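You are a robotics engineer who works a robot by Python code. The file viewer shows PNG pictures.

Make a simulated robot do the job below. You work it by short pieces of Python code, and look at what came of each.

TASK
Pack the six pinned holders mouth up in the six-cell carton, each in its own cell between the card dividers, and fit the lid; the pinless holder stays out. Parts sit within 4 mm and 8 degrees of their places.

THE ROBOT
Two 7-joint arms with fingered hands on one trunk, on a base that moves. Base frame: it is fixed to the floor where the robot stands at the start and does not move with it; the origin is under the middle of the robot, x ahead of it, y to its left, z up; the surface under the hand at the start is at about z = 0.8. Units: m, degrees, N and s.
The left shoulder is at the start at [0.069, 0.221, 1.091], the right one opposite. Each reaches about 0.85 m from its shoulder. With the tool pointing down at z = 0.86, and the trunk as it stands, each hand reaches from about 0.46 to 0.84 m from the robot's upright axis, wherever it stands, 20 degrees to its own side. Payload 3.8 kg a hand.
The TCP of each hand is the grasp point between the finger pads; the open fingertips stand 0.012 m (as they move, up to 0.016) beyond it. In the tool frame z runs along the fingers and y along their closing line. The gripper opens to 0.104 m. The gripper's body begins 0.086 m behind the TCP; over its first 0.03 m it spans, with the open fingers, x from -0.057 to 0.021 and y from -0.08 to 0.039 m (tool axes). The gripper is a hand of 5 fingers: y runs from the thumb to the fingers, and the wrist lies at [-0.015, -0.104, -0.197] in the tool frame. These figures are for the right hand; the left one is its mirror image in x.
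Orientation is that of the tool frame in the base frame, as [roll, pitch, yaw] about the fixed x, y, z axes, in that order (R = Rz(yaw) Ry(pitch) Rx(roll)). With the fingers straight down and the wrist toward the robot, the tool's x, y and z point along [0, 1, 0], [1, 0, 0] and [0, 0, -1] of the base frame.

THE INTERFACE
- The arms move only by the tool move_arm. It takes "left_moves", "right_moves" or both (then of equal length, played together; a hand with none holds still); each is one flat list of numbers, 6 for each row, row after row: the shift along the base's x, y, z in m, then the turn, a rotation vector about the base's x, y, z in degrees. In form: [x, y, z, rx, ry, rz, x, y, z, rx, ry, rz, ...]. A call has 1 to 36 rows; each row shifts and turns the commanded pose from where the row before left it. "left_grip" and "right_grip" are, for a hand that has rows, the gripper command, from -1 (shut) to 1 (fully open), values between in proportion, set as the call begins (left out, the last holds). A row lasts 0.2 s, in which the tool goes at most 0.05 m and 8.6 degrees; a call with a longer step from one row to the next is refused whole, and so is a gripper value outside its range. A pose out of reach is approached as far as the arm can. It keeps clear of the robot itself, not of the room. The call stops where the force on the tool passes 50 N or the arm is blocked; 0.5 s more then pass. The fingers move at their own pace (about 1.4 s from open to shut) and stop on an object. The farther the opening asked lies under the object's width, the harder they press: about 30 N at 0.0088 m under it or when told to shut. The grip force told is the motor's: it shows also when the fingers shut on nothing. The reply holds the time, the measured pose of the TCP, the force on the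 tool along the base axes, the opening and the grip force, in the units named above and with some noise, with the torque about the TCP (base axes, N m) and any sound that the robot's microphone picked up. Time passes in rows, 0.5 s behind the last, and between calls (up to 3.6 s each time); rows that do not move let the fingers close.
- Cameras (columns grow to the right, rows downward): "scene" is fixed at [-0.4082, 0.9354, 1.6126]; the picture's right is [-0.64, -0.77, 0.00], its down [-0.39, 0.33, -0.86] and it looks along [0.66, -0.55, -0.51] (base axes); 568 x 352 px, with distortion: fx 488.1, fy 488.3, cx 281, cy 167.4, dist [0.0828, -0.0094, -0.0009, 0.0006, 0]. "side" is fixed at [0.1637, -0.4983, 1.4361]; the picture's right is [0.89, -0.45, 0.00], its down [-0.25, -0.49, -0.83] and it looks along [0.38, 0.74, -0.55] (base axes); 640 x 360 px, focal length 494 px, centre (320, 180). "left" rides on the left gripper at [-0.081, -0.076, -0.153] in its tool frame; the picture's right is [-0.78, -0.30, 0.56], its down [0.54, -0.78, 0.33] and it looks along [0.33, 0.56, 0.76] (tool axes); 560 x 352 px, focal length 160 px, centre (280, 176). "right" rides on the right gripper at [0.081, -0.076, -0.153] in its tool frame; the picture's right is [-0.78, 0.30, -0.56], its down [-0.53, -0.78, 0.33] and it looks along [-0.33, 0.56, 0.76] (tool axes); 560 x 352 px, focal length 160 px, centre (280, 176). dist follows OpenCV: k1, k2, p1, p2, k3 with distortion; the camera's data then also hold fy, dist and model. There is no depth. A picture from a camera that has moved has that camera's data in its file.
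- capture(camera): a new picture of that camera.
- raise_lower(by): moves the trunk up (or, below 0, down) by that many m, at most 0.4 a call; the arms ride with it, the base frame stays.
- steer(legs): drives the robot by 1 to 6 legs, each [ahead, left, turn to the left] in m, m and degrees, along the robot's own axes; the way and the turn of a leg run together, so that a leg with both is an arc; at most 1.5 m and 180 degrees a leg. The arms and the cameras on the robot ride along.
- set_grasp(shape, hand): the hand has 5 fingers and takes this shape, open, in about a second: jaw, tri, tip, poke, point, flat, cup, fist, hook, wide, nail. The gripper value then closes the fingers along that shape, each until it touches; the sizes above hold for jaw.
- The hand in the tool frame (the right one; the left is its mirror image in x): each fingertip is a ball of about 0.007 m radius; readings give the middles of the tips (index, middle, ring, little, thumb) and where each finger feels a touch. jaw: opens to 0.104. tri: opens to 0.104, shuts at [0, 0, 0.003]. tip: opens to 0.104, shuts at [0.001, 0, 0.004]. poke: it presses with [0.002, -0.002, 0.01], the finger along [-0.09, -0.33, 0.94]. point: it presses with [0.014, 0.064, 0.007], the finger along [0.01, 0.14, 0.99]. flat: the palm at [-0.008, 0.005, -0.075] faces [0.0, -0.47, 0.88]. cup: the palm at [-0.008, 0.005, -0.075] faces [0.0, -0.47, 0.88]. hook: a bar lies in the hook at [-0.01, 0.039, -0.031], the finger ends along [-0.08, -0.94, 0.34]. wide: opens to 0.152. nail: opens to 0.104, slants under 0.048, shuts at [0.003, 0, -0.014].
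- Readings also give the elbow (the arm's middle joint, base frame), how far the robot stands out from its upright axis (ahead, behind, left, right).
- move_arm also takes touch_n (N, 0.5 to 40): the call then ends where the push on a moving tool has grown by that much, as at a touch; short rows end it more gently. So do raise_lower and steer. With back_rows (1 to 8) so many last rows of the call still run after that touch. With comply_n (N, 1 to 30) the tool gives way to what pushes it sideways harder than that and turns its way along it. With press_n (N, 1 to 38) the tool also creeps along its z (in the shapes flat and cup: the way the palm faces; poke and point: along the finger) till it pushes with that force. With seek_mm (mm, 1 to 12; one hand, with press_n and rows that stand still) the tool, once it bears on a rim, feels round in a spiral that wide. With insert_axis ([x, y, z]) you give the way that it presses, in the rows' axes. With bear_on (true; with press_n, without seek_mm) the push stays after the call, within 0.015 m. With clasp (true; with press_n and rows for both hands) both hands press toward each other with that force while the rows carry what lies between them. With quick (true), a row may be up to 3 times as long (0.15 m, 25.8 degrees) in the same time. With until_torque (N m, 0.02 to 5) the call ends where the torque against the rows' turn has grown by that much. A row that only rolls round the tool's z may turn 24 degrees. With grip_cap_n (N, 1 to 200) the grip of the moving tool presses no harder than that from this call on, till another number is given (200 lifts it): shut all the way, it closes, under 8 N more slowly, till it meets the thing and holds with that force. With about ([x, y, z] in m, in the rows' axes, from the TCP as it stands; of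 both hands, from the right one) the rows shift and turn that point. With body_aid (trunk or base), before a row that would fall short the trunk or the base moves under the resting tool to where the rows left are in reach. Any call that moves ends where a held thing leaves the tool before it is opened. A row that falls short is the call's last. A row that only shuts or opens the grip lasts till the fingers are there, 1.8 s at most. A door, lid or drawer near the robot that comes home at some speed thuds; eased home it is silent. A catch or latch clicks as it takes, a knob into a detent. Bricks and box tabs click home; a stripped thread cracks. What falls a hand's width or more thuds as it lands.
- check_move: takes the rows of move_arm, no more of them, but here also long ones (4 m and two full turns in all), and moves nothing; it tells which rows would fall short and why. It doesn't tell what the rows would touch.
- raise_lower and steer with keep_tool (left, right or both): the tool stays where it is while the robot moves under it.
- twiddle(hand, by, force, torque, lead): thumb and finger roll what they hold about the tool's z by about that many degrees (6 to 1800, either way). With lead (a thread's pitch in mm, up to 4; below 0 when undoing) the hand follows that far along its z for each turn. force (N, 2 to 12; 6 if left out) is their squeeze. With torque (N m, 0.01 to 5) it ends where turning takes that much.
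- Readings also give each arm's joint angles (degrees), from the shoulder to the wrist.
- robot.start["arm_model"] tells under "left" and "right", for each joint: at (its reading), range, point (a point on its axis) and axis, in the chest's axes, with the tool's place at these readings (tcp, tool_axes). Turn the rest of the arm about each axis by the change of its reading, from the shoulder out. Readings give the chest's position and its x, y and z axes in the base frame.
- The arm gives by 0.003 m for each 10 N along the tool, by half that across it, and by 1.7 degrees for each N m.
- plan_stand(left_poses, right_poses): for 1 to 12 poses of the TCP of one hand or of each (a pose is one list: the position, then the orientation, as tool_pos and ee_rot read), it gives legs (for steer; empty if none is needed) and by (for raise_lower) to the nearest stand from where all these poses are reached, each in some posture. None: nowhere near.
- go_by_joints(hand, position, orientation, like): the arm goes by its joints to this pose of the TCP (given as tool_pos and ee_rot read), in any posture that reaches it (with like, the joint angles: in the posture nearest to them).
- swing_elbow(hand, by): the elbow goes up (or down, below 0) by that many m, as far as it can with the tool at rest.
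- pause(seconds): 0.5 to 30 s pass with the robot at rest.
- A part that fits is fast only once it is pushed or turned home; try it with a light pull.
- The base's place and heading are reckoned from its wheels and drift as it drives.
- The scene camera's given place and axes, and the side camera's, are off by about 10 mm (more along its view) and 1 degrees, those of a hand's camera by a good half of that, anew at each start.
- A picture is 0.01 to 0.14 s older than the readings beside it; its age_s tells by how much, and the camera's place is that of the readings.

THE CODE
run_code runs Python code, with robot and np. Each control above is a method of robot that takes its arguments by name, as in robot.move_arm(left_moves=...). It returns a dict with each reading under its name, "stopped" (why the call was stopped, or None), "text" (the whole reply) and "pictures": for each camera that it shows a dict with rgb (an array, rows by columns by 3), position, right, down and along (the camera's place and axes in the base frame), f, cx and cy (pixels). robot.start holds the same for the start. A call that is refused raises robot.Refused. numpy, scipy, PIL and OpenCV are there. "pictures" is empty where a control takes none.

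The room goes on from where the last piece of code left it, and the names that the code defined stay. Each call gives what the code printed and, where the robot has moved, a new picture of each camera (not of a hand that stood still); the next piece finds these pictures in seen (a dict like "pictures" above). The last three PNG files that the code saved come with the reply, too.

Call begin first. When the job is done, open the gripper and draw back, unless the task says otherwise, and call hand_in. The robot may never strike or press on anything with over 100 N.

Request:
begin()

```text
The code runs in /workdir/runs/start0.
clock: 0.0
left_tool_pos: [0.3903, 0.4515, 1.0273]
left_ee_rot: [-180.0, 0.0, 90.0]
left_contact_force: [-0.1, 0.2, -0.1]
left_torque: [-0.03, -0.01, 0.01]
left_grip_width: 0.1036
left_gripper_force: 0.1
left_shape: jaw
left_fingertips: [[-0.0067, 0.0586, 0.0036], [0.0118, 0.0584, 0.0042], [0.0279, 0.0604, -0.0001], [0.0426, 0.0576, -0.0195], [-0.0002, -0.0584, 0.0022]]
left_joint angles: [12.0, 59.5, 47.7, 122.1, 72.5, -107.8, 8.5]
left_elbow: [0.0886, 0.484, 0.9624]
right_tool_pos: [0.4866, -0.0422, 1.0322]
right_ee_rot: [180.0, 0.1, 90.0]
right_contact_force: [0.1, 0.1, 0.7]
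right_torque: [-0.05, 0.02, -0.01]
right_grip_width: 0.1035
right_gripper_force: 0.0
right_shape: jaw
right_fingertips: [[0.0061, 0.0583, 0.0033], [-0.0104, 0.0586, 0.0035], [-0.028, 0.0585, 0.0002], [-0.0427, 0.0572, -0.0189], [0.0002, -0.0593, 0.0014]]
right_joint angles: [100.4, 32.2, -64.2, 116.1, -118.1, 105.7, -107.5]
right_elbow: [0.3284, -0.3537, 1.0973]
trunk travel left (down, up): [-0.175, 0.281]
robot x, y, heading: [0.002, -0.0018, -0.1]
stands out: [0.562, 0.316, 0.55, 0.421]
chest position: [0.0312, 0.0002, 1.098]
chest axes: [[0.9785, 0.0, -0.2062], [0.0, 1.0, -0.0001], [0.2062, 0.0001, 0.9785]]
at 0 s; pictures: scene, right, left, side
```

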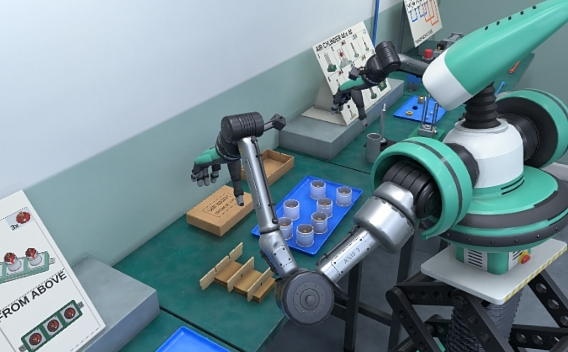

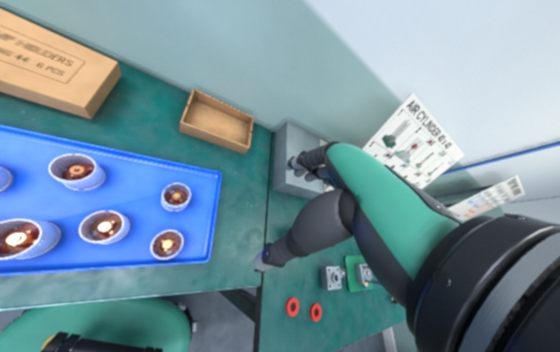

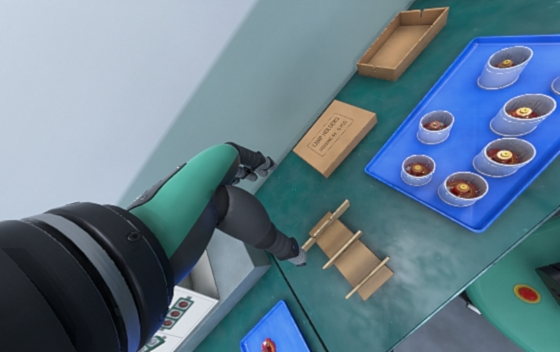

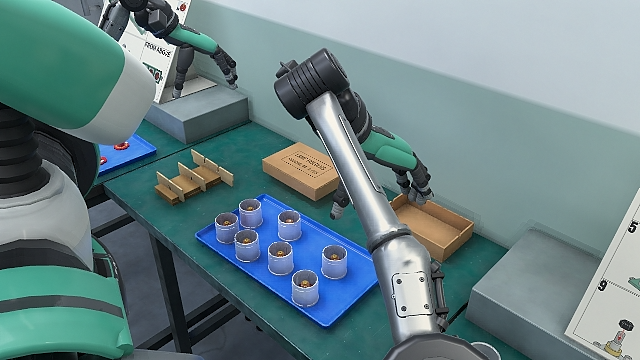

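```python
import cv2, numpy as np
from PIL import Image
print(robot.start.keys())
for k,v in robot.start['pictures'].items():
    print(k, {a:(b if a!='rgb' else b.shape) for a,b in v.items()})
print(robot.start['arm_model'])
def crop(p, box, s, name):
    im = p['rgb'][box[1]:box[3], box[0]:box[2]]
    im = cv2.resize(im, None, fx=s, fy=s, interpolation=cv2.INTER_CUBIC)
    Image.fromarray(im).save(name)
P=robot.start['pictures']
crop(P['side'],(130,120,500,340),3.5,'a.png')
crop(P['scene'],(170,130,390,320),5,'b.png')
crop(P['left'],(270,0,560,320),3.5,'c.png')
```

```text
dict_keys(['stopped', 'text', 'clock', 'left_tool_pos', 'left_ee_rot', 'left_contact_force', 'left_torque', 'left_grip_width', 'left_gripper_force', 'left_shape', 'left_fingertips', 'left_joint angles', 'left_elbow', 'right_tool_pos', 'right_ee_rot', 'right_contact_force', 'right_torque', 'right_grip_width', 'right_gripper_force', 'right_shape', 'right_fingertips', 'right_joint angles', 'right_elbow', 'trunk travel left (down, up)', 'robot x, y, heading', 'stands out', 'chest position', 'chest axes', 'pictures', 'arm_model'])
scene {'position': array([-0.4082,  0.9354,  1.6126]), 'right': array([-0.6419, -0.7668,  0.    ]), 'down': array([-0.3928,  0.3288, -0.8588]), 'along': array([ 0.6586, -0.5512, -0.5123]), 'f': 488.1, 'cx': 281.0, 'cy': 167.4, 'fy': 488.3, 'dist': array([ 0.0828, -0.0094, -0.0009,  0.0006,  0.    ]), 'model': 'radial', 'age_s': 0.115, 'rgb': (352, 568, 3)}
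right {'position': array([0.4082, 0.0406, 1.1855]), 'right': array([ 0.2962, -0.7756,  0.5574]), 'down': array([-0.7761, -0.5356, -0.3328]), 'along': array([ 0.5567, -0.334 , -0.7606]), 'f': 159.8, 'cx': 280.0, 'cy': 176.0, 'age_s': 0.127, 'rgb': (352, 560, 3)}
left {'position': array([0.3128, 0.3676, 1.1803]), 'right': array([-0.2956, -0.7761, -0.557 ]), 'down': array([-0.7765,  0.5348, -0.3332]), 'along': array([ 0.5565,  0.3341, -0.7608]), 'f': 159.8, 'cx': 280.0, 'cy': 176.0, 'age_s': 0.114, 'rgb': (352, 560, 3)}
side {'position': array([ 0.1637, -0.4983,  1.4361]), 'right': array([ 0.8909, -0.4543,  0.    ]), 'down': array([-0.2504, -0.491 , -0.8344]), 'along': array([ 0.379 ,  0.7434, -0.5511]), 'f': 494.5, 'cx': 320.0, 'cy': 180.0, 'age_s': 0.118, 'rgb': (360, 640, 3)}
{'left': {'at': [12.03, 59.54, 47.69, 122.08, 72.5, -107.8, 8.47], 'range': [[-66.0, 170.0], [-23.0, 147.0], [-147.0, 147.0], [2.0, 144.0], [-164.0, 164.0], [-115.0, 115.0], [-172.0, 172.0]], 'point': [[0.0397, 0.152, 0.0002], [0.0397, 0.221, 0.0002], [0.0489, 0.2965, -0.0432], [0.0861, 0.4838, -0.1219], [0.1378, 0.4966, -0.0268], [0.2246, 0.4653, 0.1763], [0.266, 0.4653, 0.1401]], 'axis': [[0.0, -1.0, -0.0001], [0.978, 0.0, 0.2087], [-0.1058, -0.862, 0.4957], [0.8443, -0.3412, -0.4131], [-0.3889, 0.1402, -0.9106], [-0.0977, -0.9891, -0.1106], [-0.7533, 0.0008, 0.6577]], 'slides': [False, False, False, False, False, False, False], 'tcp': [0.3674, 0.4501, 0.0048], 'tool_axes': [[0.0008, 1.0, -0.0004], [0.9786, -0.0007, 0.2058], [0.2058, -0.0005, -0.9786]]}, 'right': {'at': [100.42, 32.16, -64.17, 116.09, -118.12, 105.67, -107.45], 'range': [[-66.0, 170.0], [-23.0, 147.0], [-147.0, 147.0], [2.0, 144.0], [-164.0, 164.0], [-115.0, 115.0], [-172.0, 172.0]], 'point': [[0.0397, -0.1522, 0.0002], [0.0397, -0.2212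, 0.0002], [0.1126, -0.2678, 0.0136], [0.2944, -0.3541, 0.0602], [0.3202, -0.262, 0.1125], [0.3171, -0.0571, 0.2007], [0.3586, -0.0571, 0.1645]], 'axis': [[0.0, -1.0, -0.0001], [0.1812, 0.0001, -0.9834], [0.8325, -0.5323, 0.1533], [-0.3911, -0.3689, 0.8432], [-0.0138, 0.9184, 0.3954], [-0.6272, 0.3, -0.7187], [0.7535, 0.0002, -0.6575]], 'slides': [False, False, False, False, False, False, False], 'tcp': [0.46, -0.0421, 0.0292], 'tool_axes': [[-0.0001, 1.0, 0.0002], [0.9785, 0.0, 0.2061], [0.2061, 0.0002, -0.9785]]}}
at 0 s; pictures: a.png, b.png, c.png
```

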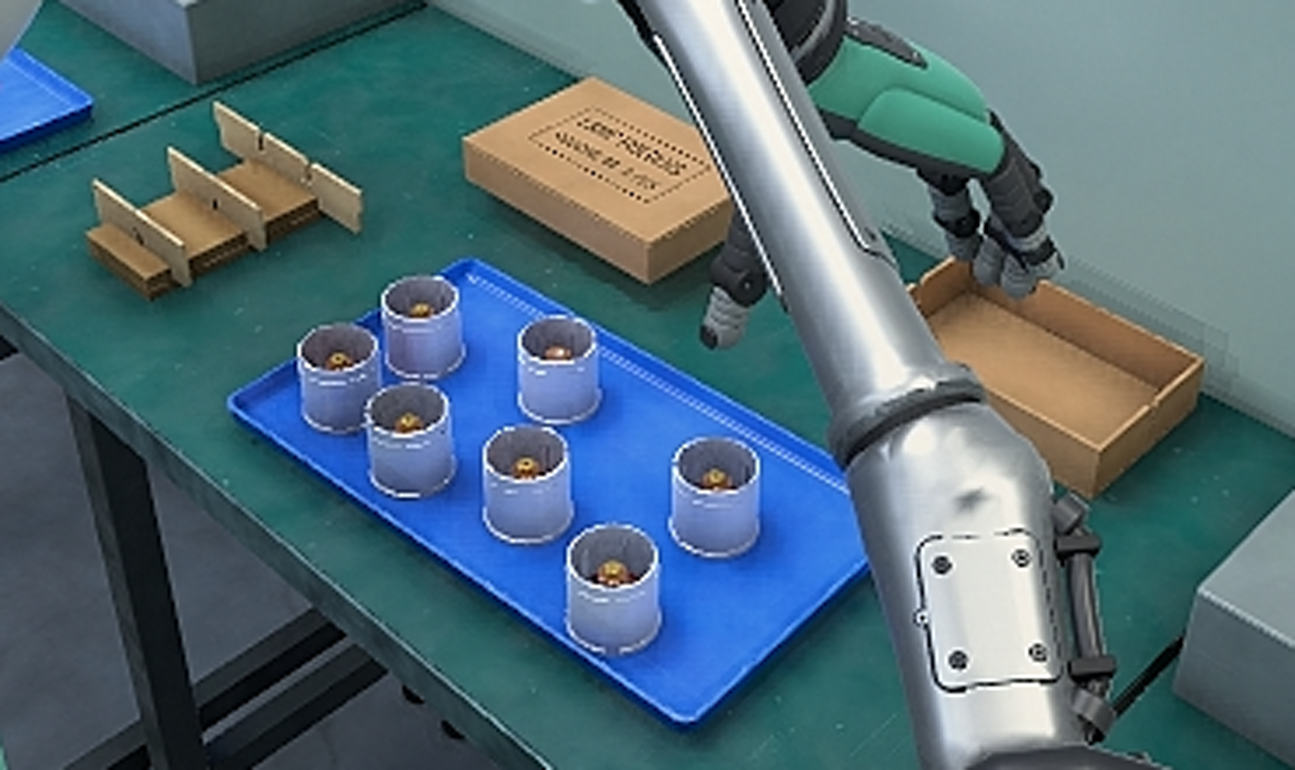

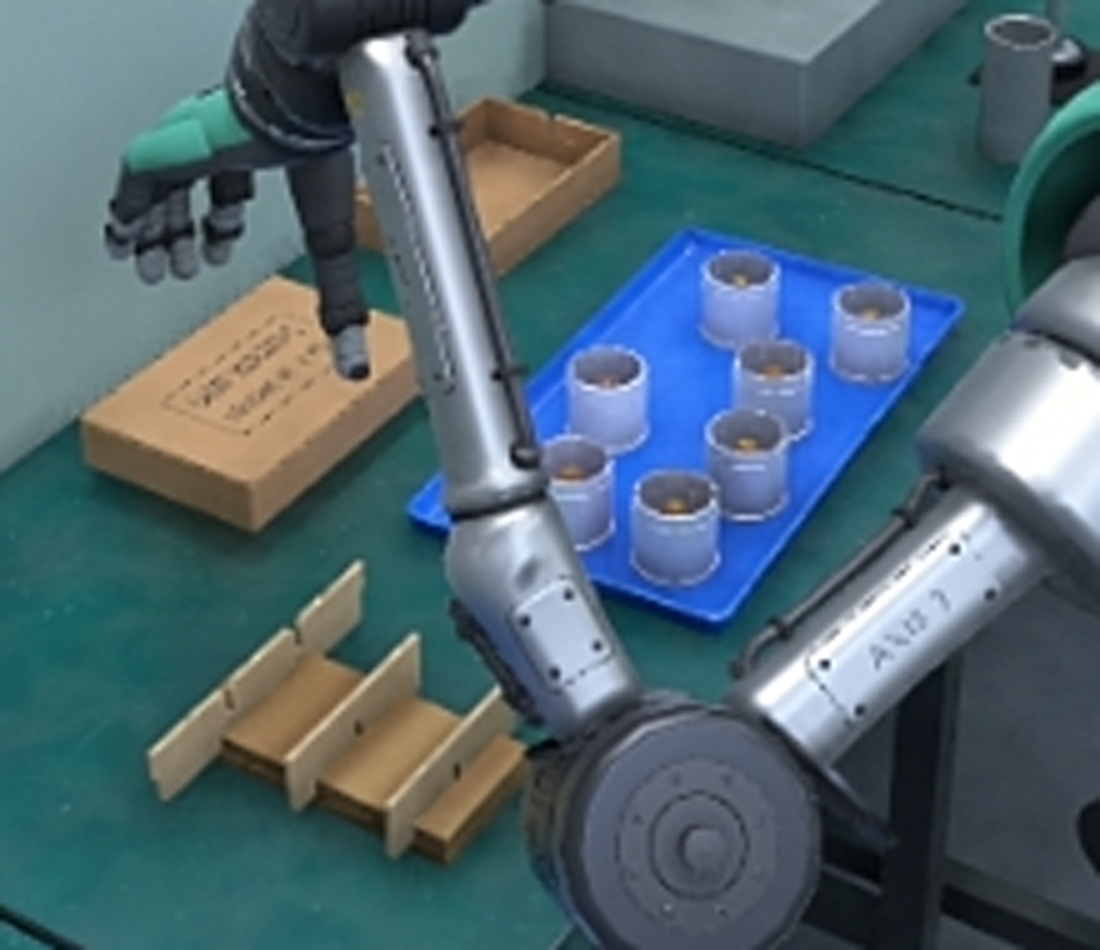

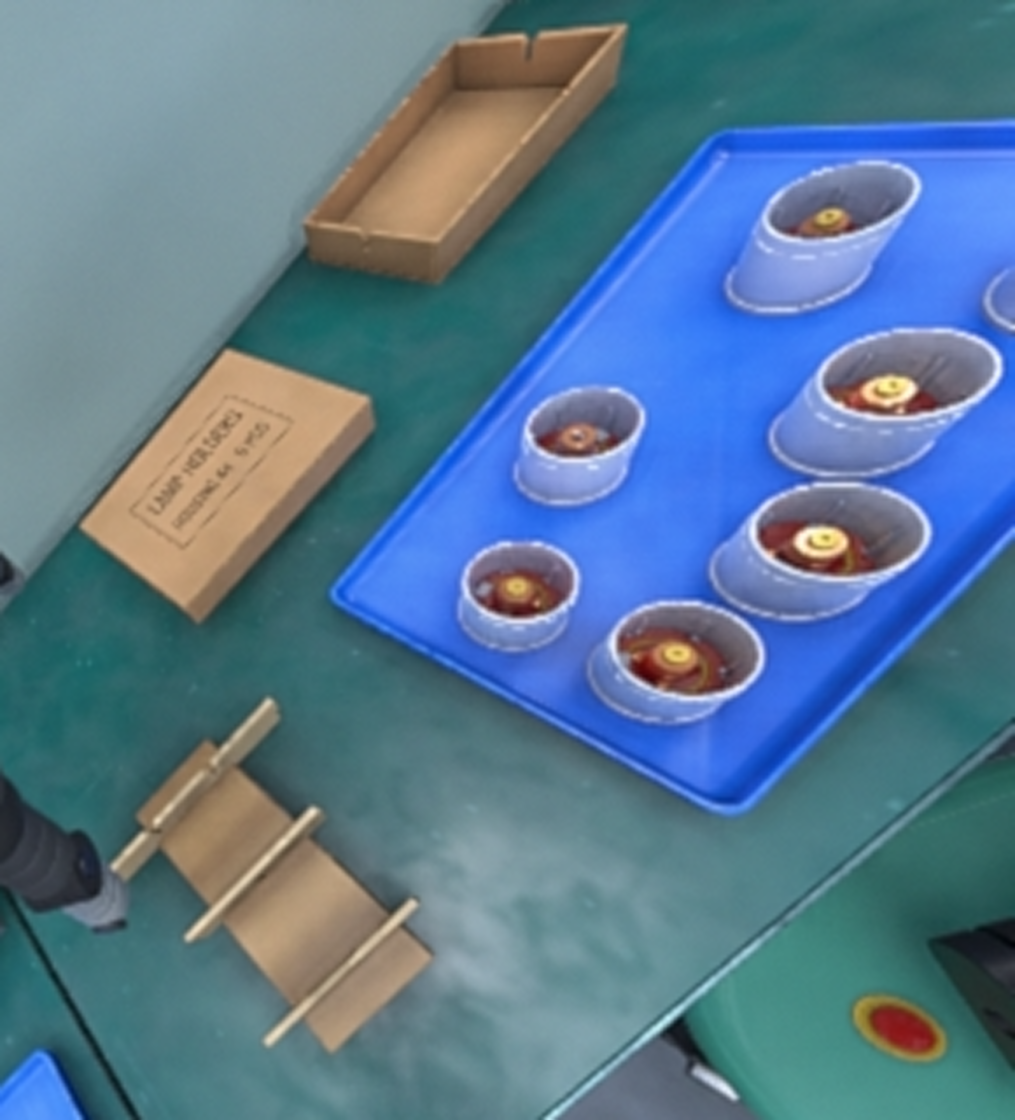

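```python
import time
from scipy.spatial.transform import Rotation as Rot
from scipy.optimize import least_squares
np.set_printoptions(precision=4, suppress=True, linewidth=160)
def Kof(p): return np.array([[p['f'],0,p['cx']],[0,p.get('fy',p['f']),p['cy']],[0,0,1.]])
def Rof(p): return np.array([p['right'],p['down'],p['along']])
def ray(p,u,v):
    if 'dist' in p:
        xy=cv2.undistortPoints(np.array([[[u,v]]],float),Kof(p),np.array(p['dist']))[0,0]
    else:
        xy=[(u-p['cx'])/p['f'],(v-p['cy'])/p['f']]
    d=Rof(p).T@np.array([xy[0],xy[1],1.]); return np.array(p['position']),d/np.linalg.norm(d)
def proj(p,X):
    X=np.asarray(X,float); sh=X.shape[:-1]
    c=(X.reshape(-1,3)-p['position'])@Rof(p).T
    z=np.where(c[:,2]>1e-4,c[:,2],1e-4)
    x=c[:,0]/z;y=c[:,1]/z
    if 'dist' in p:
        k1,k2,p1,p2,k3=p['dist'];r2=x*x+y*y;f=1+k1*r2+k2*r2*r2+k3*r2**3
        x,y=x*f+2*p1*x*y+p2*(r2+2*x*x),y*f+p1*(r2+2*y*y)+2*p2*x*y
    return np.stack([p['f']*x+p['cx'],p.get('fy',p['f'])*y+p['cy']],-1).reshape(sh+(2,))
def onz(p,u,v,z):
    o,d=ray(p,u,v); return o+d*(z-o[2])/d[2]
def tri(obs):
    A=np.zeros((3,3));b=np.zeros(3);rs=[]
    for p,u,v in obs:
        o,d=ray(p,u,v);M=np.eye(3)-np.outer(d,d);A+=M;b+=M@o;rs.append((o,M))
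    X=np.linalg.solve(A,b)
    return X,np.array([np.linalg.norm(M@(X-o)) for o,M in rs])
def S(u,v): return (P['side'],130+(u+.5)/3.5-.5,120+(v+.5)/3.5-.5)
def C(u,v): return (P['scene'],170+(u+.5)/5-.5,130+(v+.5)/5-.5)
def L(u,v): return (P['left'],270+(u+.5)/3.5-.5,(v+.5)/3.5-.5)
pts={'lid_nl':[S(463,137),C(251,483),L(188,611)],'lid_fl':[S(592,76),C(80,418),L(80,524)],
'lid_fr':[C(275,277),L(227,349)],
'lid_nr':[S(650,242),L(372,398)],
'box_nr':[S(1101,449),C(620,132),L(627,24)],'box_fr':[S(1204,359),C(487,98),L(456,41)],
'box_nr_b':[S(1089,497),C(618,180)],
'long_l':[S(216,102),C(149,755)],'long_r':[S(360,192),C(362,562),L(272,702)],
's1_l':[S(169,148),C(286,760),L(188,938)],'s1_r':[S(262,210),C(416,634),L(315,810)],
's2_l':[S(95,180),C(387,808),L(266,1043)],'s2_r':[S(184,246),L(413,901)],
'h1':[S(338,346),C(675,493),L(688,647)],'h2':[S(419,298),C(570,458),L(520,580)],'h3':[S(408,406),C(746,430),L(840,528)],
'h4':[S(558,338),C(606,367),L(583,422)],'h5':[S(526,450),C(774,361),L(908,370)],'h6':[S(716,462),C(740,272),L(840,200)],'h7':[S(612,551),C(870,303)]}
for k,o in pts.items(): print(k,*tri(o))
```

```text
lid_nl [0.4781 0.4125 0.8498] [0.0115 0.0195 0.0102]
lid_fl [0.5872 0.449  0.8509] [0.0102 0.022  0.0131]
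lid_fr [0.6555 0.2816 0.8295] [0.018 0.018]
lid_nr [0.5379 0.2546 0.8603] [0.0014 0.0014]
box_nr [0.667  0.003  0.8306] [0.011  0.0258 0.015 ]
box_fr [0.7646 0.0375 0.83  ] [0.0121 0.0271 0.0151]
box_nr_b [0.6588 0.0032 0.7925] [0.0188 0.0188]
long_l [0.3461 0.5546 0.838 ] [0.0137 0.0137]
long_r [0.4039 0.3987 0.8366] [0.0119 0.02   0.0119]
s1_l [0.3115 0.5065 0.8344] [0.0132 0.017  0.0117]
s1_r [0.3443 0.4098 0.8336] [0.0124 0.0187 0.0114]
s2_l [0.2588 0.4897 0.8333] [0.014  0.0169 0.0109]
s2_r [0.2986 0.3894 0.8493] [0.005 0.005]
h1 [0.3405 0.245  0.8422] [0.0126 0.021  0.0136]
h2 [0.3965 0.2687 0.8429] [0.0107 0.0204 0.0135]
h3 [0.3567 0.1798 0.8428] [0.012  0.0217 0.0138]
h4 [0.4502 0.1991 0.8433] [0.0108 0.0227 0.014 ]
h5 [0.3977 0.1212 0.842 ] [0.0121 0.0242 0.0151]
h6 [0.4788 0.0712 0.8418] [0.0116 0.0254 0.0153]
h7 [0.3973 0.0406 0.8393] [0.0178 0.0178]
at 0 s; pictures: none, as the robot has not moved
```

```python
import pickle
def RE(e): return Rot.from_euler('xyz',e,degrees=True).as_matrix()
def ER(R): return Rot.from_matrix(R).as_euler('xyz',degrees=True)
def RV(v): return Rot.from_rotvec(np.radians(v)).as_matrix()
def VR(R): return np.degrees(Rot.from_matrix(R).as_rotvec())
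def Rdown(yaw): # yaw = heading of tool y (thumb->fingers) in base
    return RE([180,0,90+yaw])
st=dict(robot.start)
def upd(r):
    for k,v in r.items():
        if k not in('pictures',): st[k]=v
    return r
def pose(h): return np.array(st[h+'_tool_pos'],float),RE(st[h+'_ee_rot'])
def rows_to(p0,R0,p1,R1,step=0.04,ang=7,nmin=1):
    d=np.array(p1)-p0; w=VR(R1@R0.T)
    n=int(max(nmin,np.ceil(np.linalg.norm(d)/step),np.ceil(np.linalg.norm(w)/ang)))
    return [list(d/n)+list(w/n)]*n
def flat(rows): return [float(x) for r in rows for x in r]
def chk(h,p,R):
    p0,R0=pose(h)
    r=robot.check_move(**{h+'_moves':flat([list(np.array(p)-p0)+list(VR(R@R0.T))])})
    return r['text']
r=robot.capture(camera='left'); print(r.keys()); print(r['text'])
for i in range(4):
    r=upd(robot.pause(seconds=0.5)); print(r['left_tool_pos'],r['left_ee_rot'],r['right_tool_pos'],r['right_ee_rot'],r['robot x, y, heading'] if 'robot x, y, heading' in r else None)
print(r['text'])
for p in [(0.68,0.09,0.86),(0.48,0.07,0.86),(0.40,0.04,0.86),(0.34,0.245,0.86),(0.36,0.18,0.86),(0.56,0.35,0.86),(0.28,0.44,0.86),(0.375,0.475,0.86)]:
    for h in('left','right'):
        print(h,p,chk(h,p,Rdown(20)))
```

```text
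dict_keys(['stopped', 'text', 'taken', 'pictures'])
taken
[0.3903, 0.4515, 1.0273] [-180.0, 0.0, 90.0] [0.4866, -0.0422, 1.0321] [180.0, 0.1, 90.0] [0.002, -0.0018, -0.1]
[0.3903, 0.4515, 1.0273] [-180.0, 0.0, 90.0] [0.4866, -0.0422, 1.0322] [180.0, 0.1, 90.0] [0.002, -0.0018, -0.1]
[0.3903, 0.4515, 1.0273] [-180.0, 0.0, 90.0] [0.4866, -0.0422, 1.0322] [180.0, 0.1, 90.0] [0.002, -0.0018, -0.1]
[0.3903, 0.4515, 1.0273] [-180.0, 0.0, 90.0] [0.4866, -0.0422, 1.0322] [180.0, 0.1, 90.0] [0.002, -0.0018, -0.1]
clock: 2.0
left_tool_pos: [0.3903, 0.4515, 1.0273]
left_ee_rot: [-180.0, 0.0, 90.0]
left_contact_force: [-0.1, 0.1, -1.0]
left_mean force: [-0.23, 0.13, -0.08]
left_torque: [0.0, 0.02, 0.01]
left_grip_width: 0.1036
left_gripper_force: 0.1
left_shape: jaw
left_fingertips: [[-0.0067, 0.0586, 0.0036], [0.0118, 0.0584, 0.0042], [0.0279, 0.0604, -0.0001], [0.0426, 0.0576, -0.0195], [-0.0002, -0.0584, 0.0022]]
left_joint angles: [12.0, 59.5, 47.7, 122.1, 72.5, -107.8, 8.5]
left_elbow: [0.0886, 0.484, 0.9624]
right_tool_pos: [0.4866, -0.0422, 1.0322]
right_ee_rot: [180.0, 0.1, 90.0]
right_contact_force: [0.3, 0.2, 0.6]
right_mean force: [0.06, -0.09, -0.09]
right_torque: [0.01, -0.01, 0.04]
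right_grip_width: 0.1035
right_gripper_force: 0.1
right_shape: jaw
right_fingertips: [[0.0061, 0.0583, 0.0033], [-0.0104, 0.0586, 0.0035], [-0.028, 0.0585, 0.0002], [-0.0427, 0.0572, -0.0189], [0.0002, -0.0593, 0.0014]]
right_joint angles: [100.4, 32.2, -64.2, 116.1, -118.1, 105.7, -107.5]
right_elbow: [0.3314, -0.3543, 1.0965]
trunk travel left (down, up): [-0.175, 0.281]
robot x, y, heading: [0.002, -0.0018, -0.1]
stands out: [0.562, 0.316, 0.55, 0.42]
chest position: [0.0312, 0.0002, 1.098]
chest axes: [[0.9785, 0.0, -0.2061], [0.0, 1.0, -0.0001], [0.2061, 0.0001, 0.9785]]
left (0.68, 0.09, 0.86) every row is in reach
left fingertips at the last pose, as now bent (base frame): [[0.737, 0.103, 0.858], [0.732, 0.119, 0.857], [0.727, 0.136, 0.861], [0.719, 0.149, 0.88], [0.625, 0.069, 0.859]]
right (0.68, 0.09, 0.86) every row is in reach
right fingertips at the last pose, as now bent (base frame): [[0.732, 0.116, 0.858], [0.739, 0.1, 0.857], [0.745, 0.084, 0.861], [0.748, 0.069, 0.88], [0.624, 0.07, 0.859]]
left (0.48, 0.07, 0.86) every row is in reach
left fingertips at the last pose, as now bent (base frame): [[0.537, 0.083, 0.858], [0.532, 0.099, 0.857], [0.527, 0.116, 0.861], [0.519, 0.129, 0.88], [0.425, 0.049, 0.859]]
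right (0.48, 0.07, 0.86) every row is in reach
right fingertips at the last pose, as now bent (base frame): [[0.532, 0.096, 0.858], [0.539, 0.08, 0.857], [0.545, 0.064, 0.861], [0.548, 0.049, 0.88], [0.424, 0.05, 0.859]]
left (0.4, 0.04, 0.86) left hand would fall short: row 1 (row 1: joint 4 at its end (1 is at the shoulder); short by 0.293 m and 13.0 degrees; another posture of the arm reaches the last pose; with body_aid the robot looks for a place from which the rows are in reach)
left fingertips at the last pose, as now bent (base frame): [[0.457, 0.053, 0.858], [0.452, 0.069, 0.857], [0.447, 0.086, 0.861], [0.439, 0.099, 0.88], [0.345, 0.019, 0.859]]
right (0.4, 0.04, 0.86) every row is in reach
right fingertips at the last pose, as now bent (base frame): [[0.452, 0.066, 0.858], [0.459, 0.05, 0.857], [0.465, 0.034, 0.861], [0.468, 0.019, 0.88], [0.344, 0.02, 0.859]]
left (0.34, 0.245, 0.86) left hand would fall short: row 1 (row 1: joint 4 at its end (1 is at the shoulder); short by 0.157 m and 12.0 degrees; the last pose is in reach with the trunk moved by 0.15 m; with body_aid the robot looks for a place from which the rows are in reach)
left fingertips at the last pose, as now bent (base frame): [[0.397, 0.258, 0.858], [0.392, 0.274, 0.857], [0.387, 0.291, 0.861], [0.379, 0.304, 0.88], [0.285, 0.224, 0.859]]
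right (0.34, 0.245, 0.86) every row is in reach
right fingertips at the last pose, as now bent (base frame): [[0.392, 0.271, 0.858], [0.399, 0.255, 0.857], [0.405, 0.239, 0.861], [0.408, 0.224, 0.88], [0.284, 0.225, 0.859]]
left (0.36, 0.18, 0.86) left hand would fall short: row 1 (row 1: joint 4 at its end (1 is at the shoulder); short by 0.196 m and 12.0 degrees; the last pose is in reach with the trunk moved by 0.1 m; with body_aid the robot looks for a place from which the rows are in reach)
left fingertips at the last pose, as now bent (base frame): [[0.417, 0.193, 0.858], [0.412, 0.209, 0.857], [0.407, 0.226, 0.861], [0.399, 0.239, 0.88], [0.305, 0.159, 0.859]]
right (0.36, 0.18, 0.86) every row is in reach
right fingertips at the last pose, as now bent (base frame): [[0.412, 0.206, 0.858], [0.419, 0.19, 0.857], [0.425, 0.174, 0.861], [0.428, 0.159, 0.88], [0.304, 0.16, 0.859]]
left (0.56, 0.35, 0.86) every row is in reach
left fingertips at the last pose, as now bent (base frame): [[0.617, 0.363, 0.858], [0.612, 0.379, 0.857], [0.607, 0.396, 0.861], [0.599, 0.409, 0.88], [0.505, 0.329, 0.859]]
right (0.56, 0.35, 0.86) right hand would fall short: row 1 (row 1: joint 2 at its end (1 is at the shoulder); short by 0.088 m and 4.0 degrees; no clear posture reaches the last pose from here; it does with the base 0.071 m ahead and 0.071 to the left; with body_aid the robot looks for a place from which the rows are in reach)
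right fingertips at the last pose, as now bent (base frame): [[0.612, 0.376, 0.858], [0.619, 0.36, 0.857], [0.625, 0.344, 0.861], [0.628, 0.329, 0.88], [0.504, 0.33, 0.859]]
left (0.28, 0.44, 0.86) left hand would fall short: row 1 (row 1: joint 4 at its end (1 is at the shoulder); short by 0.051 m and 5.0 degrees; the last pose is in reach with the trunk moved by 0.05 m; with body_aid the robot looks for a place from which the rows are in reach)
left fingertips at the last pose, as now bent (base frame): [[0.337, 0.453, 0.858], [0.332, 0.469, 0.857], [0.327, 0.486, 0.861], [0.319, 0.499, 0.88], [0.225, 0.419, 0.859]]
right (0.28, 0.44, 0.86) right hand would fall short: row 1 (row 1: joint 2 at its end (1 is at the shoulder); short by 0.182 m and 7.0 degrees; no clear posture reaches the last pose from here; it does with the base -0.141 m ahead and 0.141 to the left; with body_aid the robot looks for a place from which the rows are in reach)
right fingertips at the last pose, as now bent (base frame): [[0.332, 0.466, 0.858], [0.339, 0.45, 0.857], [0.345, 0.434, 0.861], [0.348, 0.419, 0.88], [0.224, 0.42, 0.859]]
left (0.375, 0.475, 0.86) every row is in reach
left fingertips at the last pose, as now bent (base frame): [[0.432, 0.488, 0.858], [0.427, 0.504, 0.857], [0.422, 0.521, 0.861], [0.414, 0.534, 0.88], [0.32, 0.454, 0.859]]
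right (0.375, 0.475, 0.86) right hand would fall short: row 1 (row 1: joint 2 at its end (1 is at the shoulder); short by 0.2 m and 8.0 degrees; no clear posture reaches the last pose from here; it does with the base 0.0 m ahead and 0.2 to the left; with body_aid the robot looks for a place from which the rows are in reach)
right fingertips at the last pose, as now bent (base frame): [[0.427, 0.501, 0.858], [0.434, 0.485, 0.857], [0.44, 0.469, 0.861], [0.443, 0.454, 0.88], [0.319, 0.455, 0.859]]
at 2 s; pictures: scene, side
```

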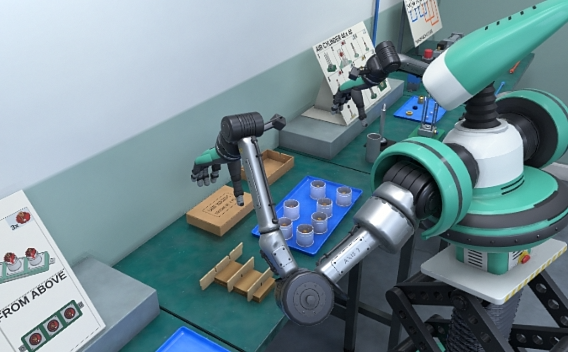

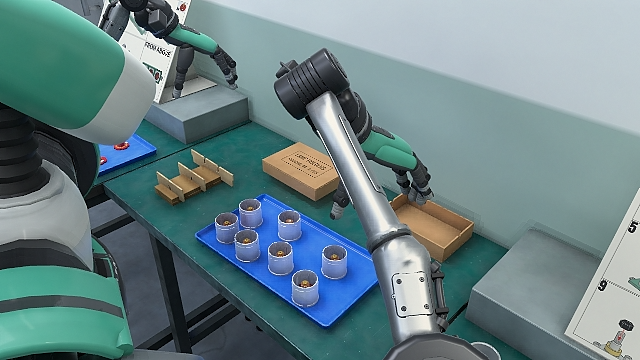

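```python
def brief(r,h):
    s=f"{h} t={r['clock']} pos={r[h+'_tool_pos']} rot={r[h+'_ee_rot']} F={r[h+'_contact_force']} T={r[h+'_torque']} w={r[h+'_grip_width']} gf={r[h+'_gripper_force']}"
    if h+'_mean force' in r: s+=f" meanF={r[h+'_mean force']}"
    if r['stopped']: s+=f" STOP={r['stopped']}"
    known=('tool_pos','ee_rot','contact_force','torque','grip_width','gripper_force','shape','fingertips','joint angles','elbow','mean force')
    for line in r['text'].split('\n'):
        k=line.split(':')[0]
        if k in('clock','trunk travel left (down, up)','robot x, y, heading','stands out','chest position','chest axes'): continue
        if any(k==hh+'_'+q for hh in('left','right') for q in known): continue
        s+=' | '+line
    return s
def mv(h,rows,grip=None,quiet=False,**kw):
    a={h+'_moves':flat(rows)}
    if grip is not None: a[h+'_grip']=float(grip)
    r=upd(robot.move_arm(**a,**kw))
    if not quiet or r['stopped']: print(brief(r,h))
    return r
def goto(h,p,R=None,step=0.035,ang=6,check=True,**kw):
    p0,R0=pose(h)
    if R is None: R=R0
    rows=rows_to(p0,R0,p,R,step,ang)
    if check:
        for_check=rows if len(rows)<=36 else [list(np.sum(rows,0))]
        t=robot.check_move(**{h+'_moves':flat(for_check)})['text']
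        if 'every row is in reach' not in t:
            print('NOT MOVED',t.split('\n')[0]); return None
    while rows:
        r=mv(h,rows[:36],**kw); rows=rows[36:]
        if r['stopped']: break
    return r
V=[]
def snap(c,n=3,keep=True,tag=''):
    ps=[robot.capture(camera=c)['pictures'][c] for i in range(n)]
    p=dict(ps[-1]); p['rgb']=np.round(np.mean([q['rgb'].astype(float) for q in ps],0)).astype(np.uint8)
    p['cam']=c;p['tag']=tag
    if c in('left','right'): p['tp'],p['tR']=pose(c)
    if keep: V.append(p)
    return p
def sheet(ps,name,cols=2,s=1):
    ims=[cv2.resize(p['rgb'] if isinstance(p,dict) else p,None,fx=s,fy=s,interpolation=cv2.INTER_CUBIC) for p in ps]
    H=max(i.shape[0] for i in ims);W=max(i.shape[1] for i in ims)
    out=np.zeros((H*((len(ims)+cols-1)//cols),W*cols,3),np.uint8)
    for k,i in enumerate(ims): out[H*(k//cols):H*(k//cols)+i.shape[0],W*(k%cols):W*(k%cols)+i.shape[1]]=i
    Image.fromarray(out).save(name)
t0=time.time()
snap('left');snap('right');snap('scene',5);snap('side',5)
print(time.time()-t0)
for p,yaw in [((0.42,0.55,0.98),20),((0.38,0.56,0.94),0),((0.45,0.50,0.94),20),((0.52,0.46,0.96),0),((0.58,0.40,0.96),10),((0.50,0.36,1.0),-25)]:
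    r=goto('left',p,Rdown(yaw))
    if r: upd(robot.pause(seconds=0.5)); snap('left')
sheet(V[4:],'a.png',2,1.3)
```

```text
6.024124383926392
left t=3.5 pos=[0.4197, 0.5493, 0.9804] rot=[-179.7, -0.1, 110.1] F=[0.0, -0.6, -0.7] T=[-0.01, -0.02, 0.03] w=0.1036 gf=0.1 | left joints allow a turn about the tool's z of: [160.0, -180.0]
left t=5.3 pos=[0.3817, 0.5587, 0.9411] rot=[179.5, 0.2, 89.7] F=[-0.5, 0.1, 0.5] T=[0.01, -0.02, -0.04] w=0.1036 gf=0.1 | left joints allow a turn about the tool's z of: [80.0, -100.0]
left t=7.1 pos=[0.4496, 0.5007, 0.9383] rot=[-179.8, 0.0, 110.2] F=[0.7, -1.0, -0.9] T=[0.01, -0.02, -0.03] w=0.1036 gf=0.1 | left joints allow a turn about the tool's z of: [110.0, -60.0]
left t=8.8 pos=[0.5189, 0.4613, 0.9611] rot=[-179.8, -0.1, 89.9] F=[-0.3, -0.8, -0.1] T=[0.02, -0.02, -0.01] w=0.1036 gf=0.2 | left joints allow a turn about the tool's z of: [90.0, -70.0]
left t=10.4 pos=[0.5803, 0.3975, 0.959] rot=[-180.0, -0.3, 100.0] F=[-0.4, 0.8, -0.1] T=[-0.02, -0.02, 0.04] w=0.1036 gf=0.2 | left joints allow a turn about the tool's z of: [100.0, -140.0]
left t=12.6 pos=[0.4976, 0.3617, 1.0018] rot=[179.9, 0.1, 65.2] F=[-0.4, 0.5, 0.2] T=[0.0, -0.01, 0.01] w=0.1036 gf=0.1 | left joints allow a turn about the tool's z of: [90.0, -70.0]
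at 13 s; pictures: scene, left, side, a.png
```

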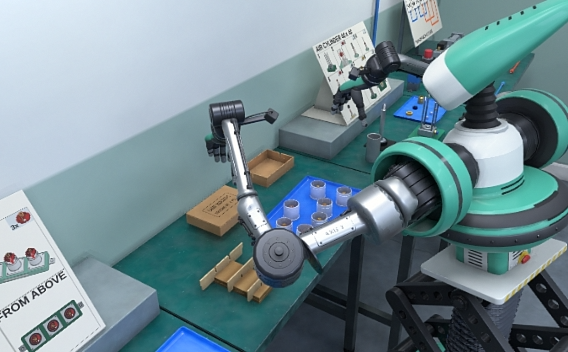

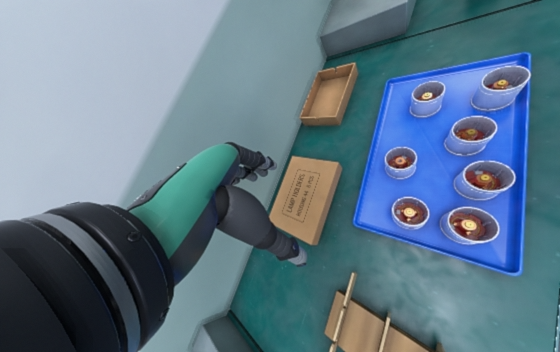

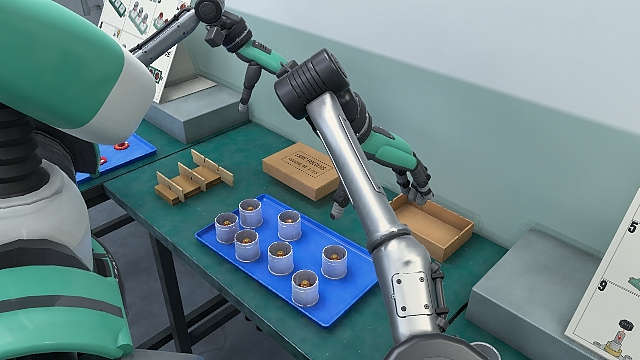

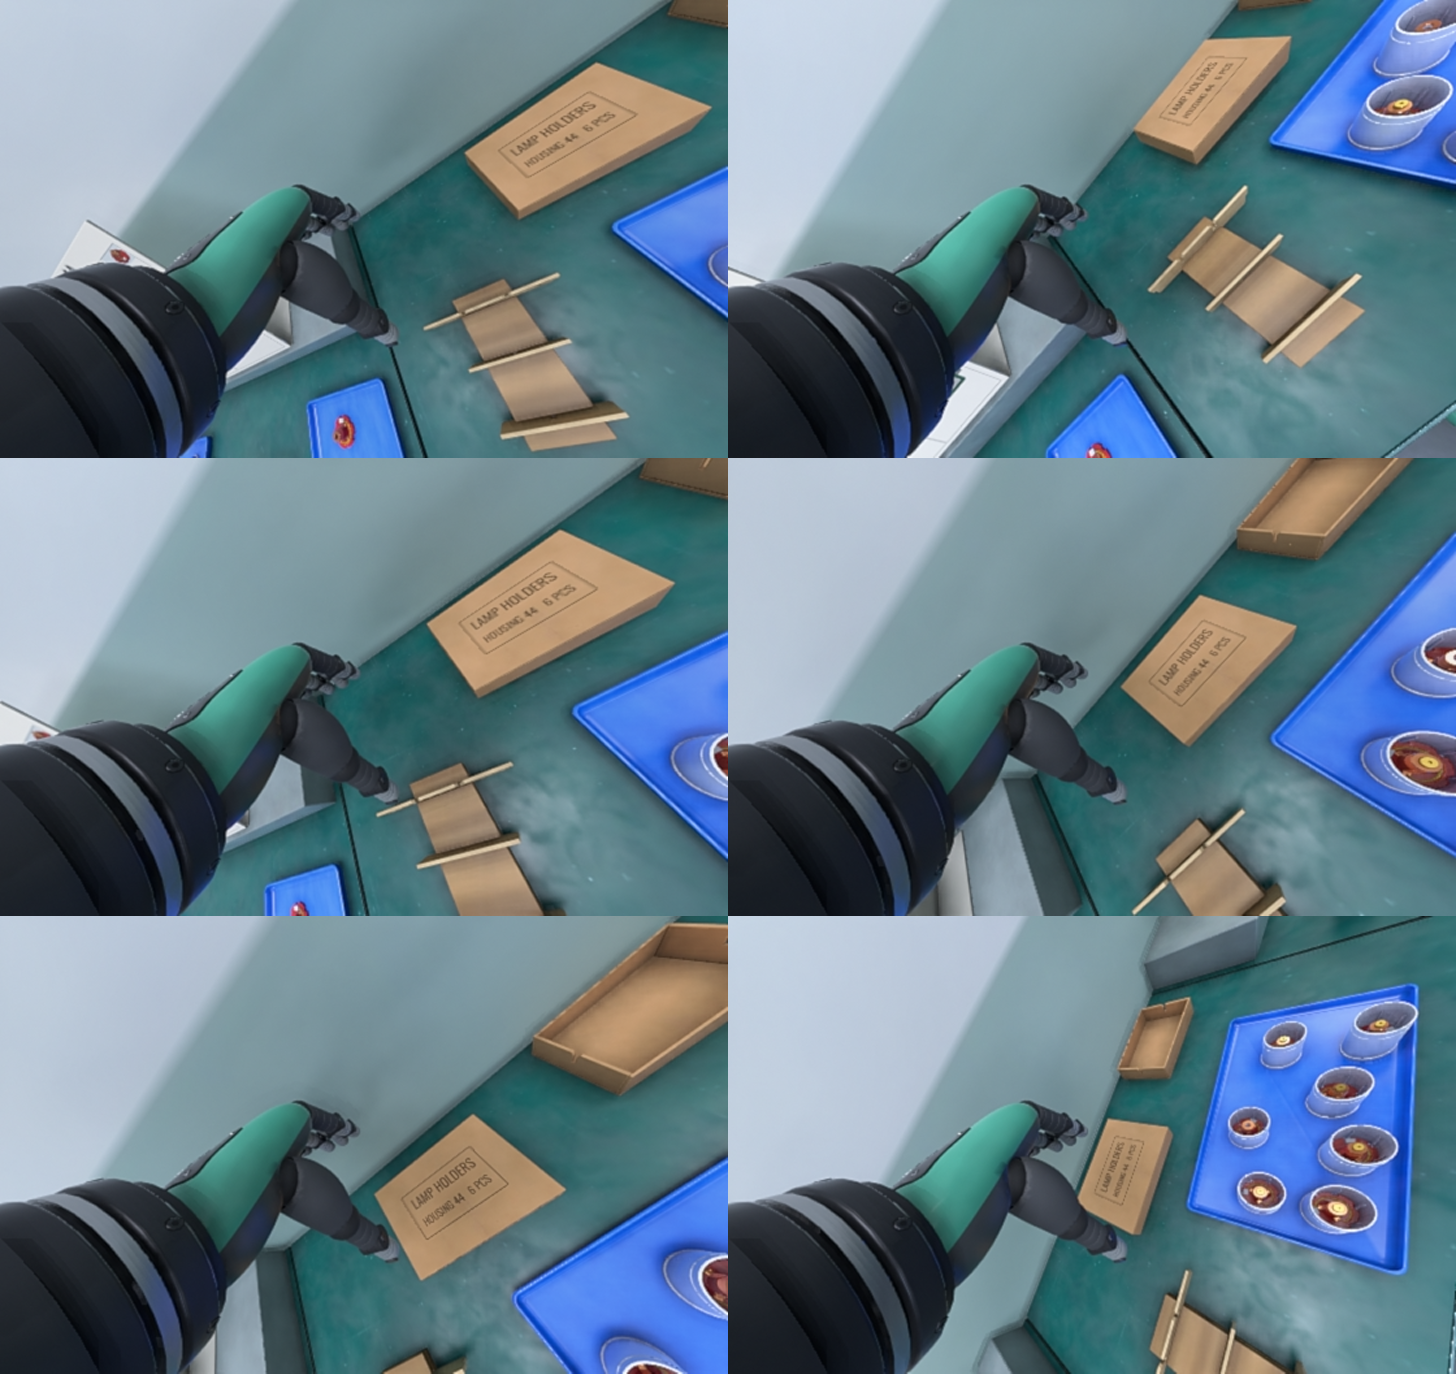

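```python
n=np.array([np.cos(np.radians(20)),np.sin(np.radians(20)),0])
for o in [L(5,612),L(505,3),S(430,8),S(1290,432),C(0,478),C(540,88)]:
    X=onz(*o,0.795);print(X,X@n)
for uv in [(362,215),(660,12)]:
    X=onz(V[4],uv[0]/1.3,uv[1]/1.3,0.795);print(X,X@n)
for uv in [(290,1243-915),(530,1068-915)]:
    X=onz(V[8],uv[0]/1.3,uv[1]/1.3,0.795);print(X,X@n)
r=goto('left',(0.42,0.53,1.02),Rdown(10))
upd(robot.pause(seconds=0.5)); snap('left');
```

```text
[0.6205 0.5651 0.795 ] 0.7764000580098128
[ 0.8322 -0.0365  0.795 ] 0.7695168704934032
[0.5695 0.7228 0.795 ] 0.7823661809655992
[0.8151 0.0058 0.795 ] 0.7679828620164
[0.6021 0.4846 0.795 ] 0.7315495574898196
[ 0.7567 -0.024   0.795 ] 0.7028769535324165
[0.59   0.6733 0.795 ] 0.7846835299175751
[0.7486 0.1859 0.795 ] 0.7670804910819198
[0.5786 0.7048 0.795 ] 0.7847967213076803
[0.7164 0.1964 0.795 ] 0.7403371673526078
left t=14.8 pos=[0.4218, 0.5303, 1.0212] rot=[-179.8, 0.1, 100.1] F=[-0.7, 0.2, 0.5] T=[-0.01, 0.02, 0.02] w=0.1036 gf=0.0 | left joints allow a turn about the tool's z of: [70.0, -190.0]
at 15 s; pictures: scene, left, side
```

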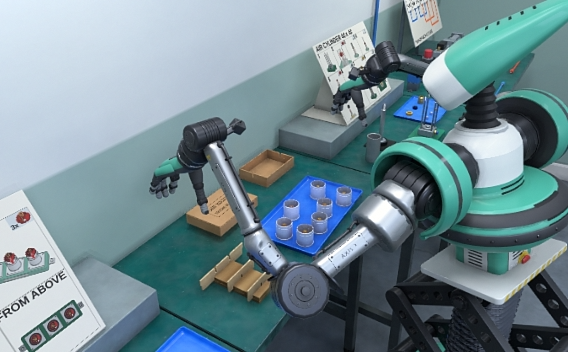

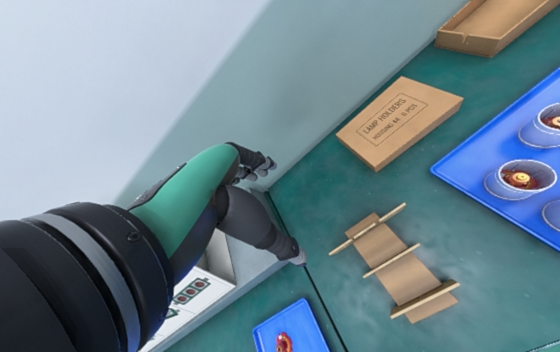

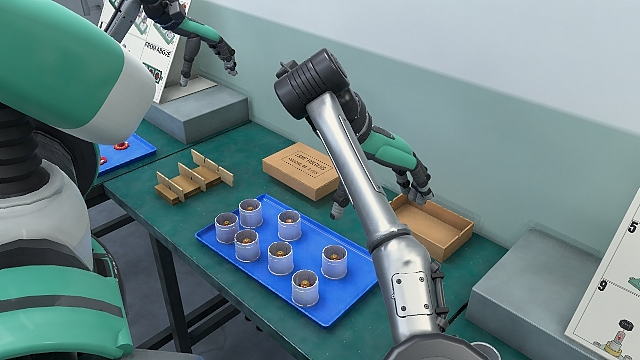

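```python
WALL=0.75
def hand_u(h,p,R):
    s=1 if h=='right' else -1
    pts=np.array([[s*x,y,z] for x in(-0.058,0.024) for y in(-0.068,0.074) for z in(-0.03,0.011)])
    return ((p+pts@R.T)@n).max()
def view(h,p,yaw,tilt=(0,0),tag=''):
    R=Rdown(yaw)@RV([tilt[0],tilt[1],0])
    if hand_u(h,np.array(p),R)>WALL: print('too near wall',p,hand_u(h,np.array(p),R)); return
    r=goto(h,p,R,quiet=True)
    if r:
        upd(robot.pause(seconds=0.5)); snap(h,tag=tag); print(len(V)-1,h,st[h+'_tool_pos'],st[h+'_ee_rot'],st[h+'_joint angles'])
k0=len(V)
for a in [((0.58,-0.02,0.98),20),((0.66,0.0,0.94),20),((0.66,0.08,0.95),45),((0.58,0.12,0.95),0),((0.52,0.18,0.97),30),((0.50,0.06,0.95),50),((0.47,0.10,0.96),0,(-15,0)),((0.52,0.0,0.98),20,(0,20))]:
    view('right',*a)
sheet(V[k0:],'a.png',2,1.2)
```

```text
11 right [0.5802, -0.0197, 0.9784] [179.9, -0.3, 110.1] [96.8, 30.7, -70.0, 98.2, -118.1, 81.1, -135.7]
12 right [0.6574, -0.0002, 0.9397] [-180.0, 0.2, 110.0] [96.0, 19.6, -73.2, 75.6, -120.2, 72.1, -145.0]
NOT MOVED right hand would fall short: row 5 (row 5: joint 7 at its end (1 is at the shoulder); short by 0.006 m and 2.0 degrees; another posture of the arm reaches the last pose; with body_aid the robot looks for a place from which the rows are in reach)
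13 right [0.5824, 0.1198, 0.9523] [179.9, 0.0, 90.1] [100.5, 1.3, -78.3, 76.1, -129.7, 89.4, -108.9]
14 right [0.5194, 0.1792, 0.9693] [-179.9, 0.1, 119.8] [99.8, 0.8, -75.0, 83.4, -122.7, 81.0, -129.5]
15 right [0.4999, 0.0599, 0.9486] [-179.9, -0.3, 140.2] [92.6, 27.0, -70.8, 105.0, -110.1, 73.1, -153.9]
16 right [0.4694, 0.1004, 0.9626] [165.0, 0.2, 89.7] [103.8, 9.2, -85.6, 111.9, -138.4, 102.7, -84.9]
17 right [0.5202, 0.0007, 0.9792] [-179.9, -20.1, 110.0] [95.3, 41.8, -71.2, 110.6, -106.0, 67.3, -123.9]
at 30 s; pictures: scene, right, side, a.png
```

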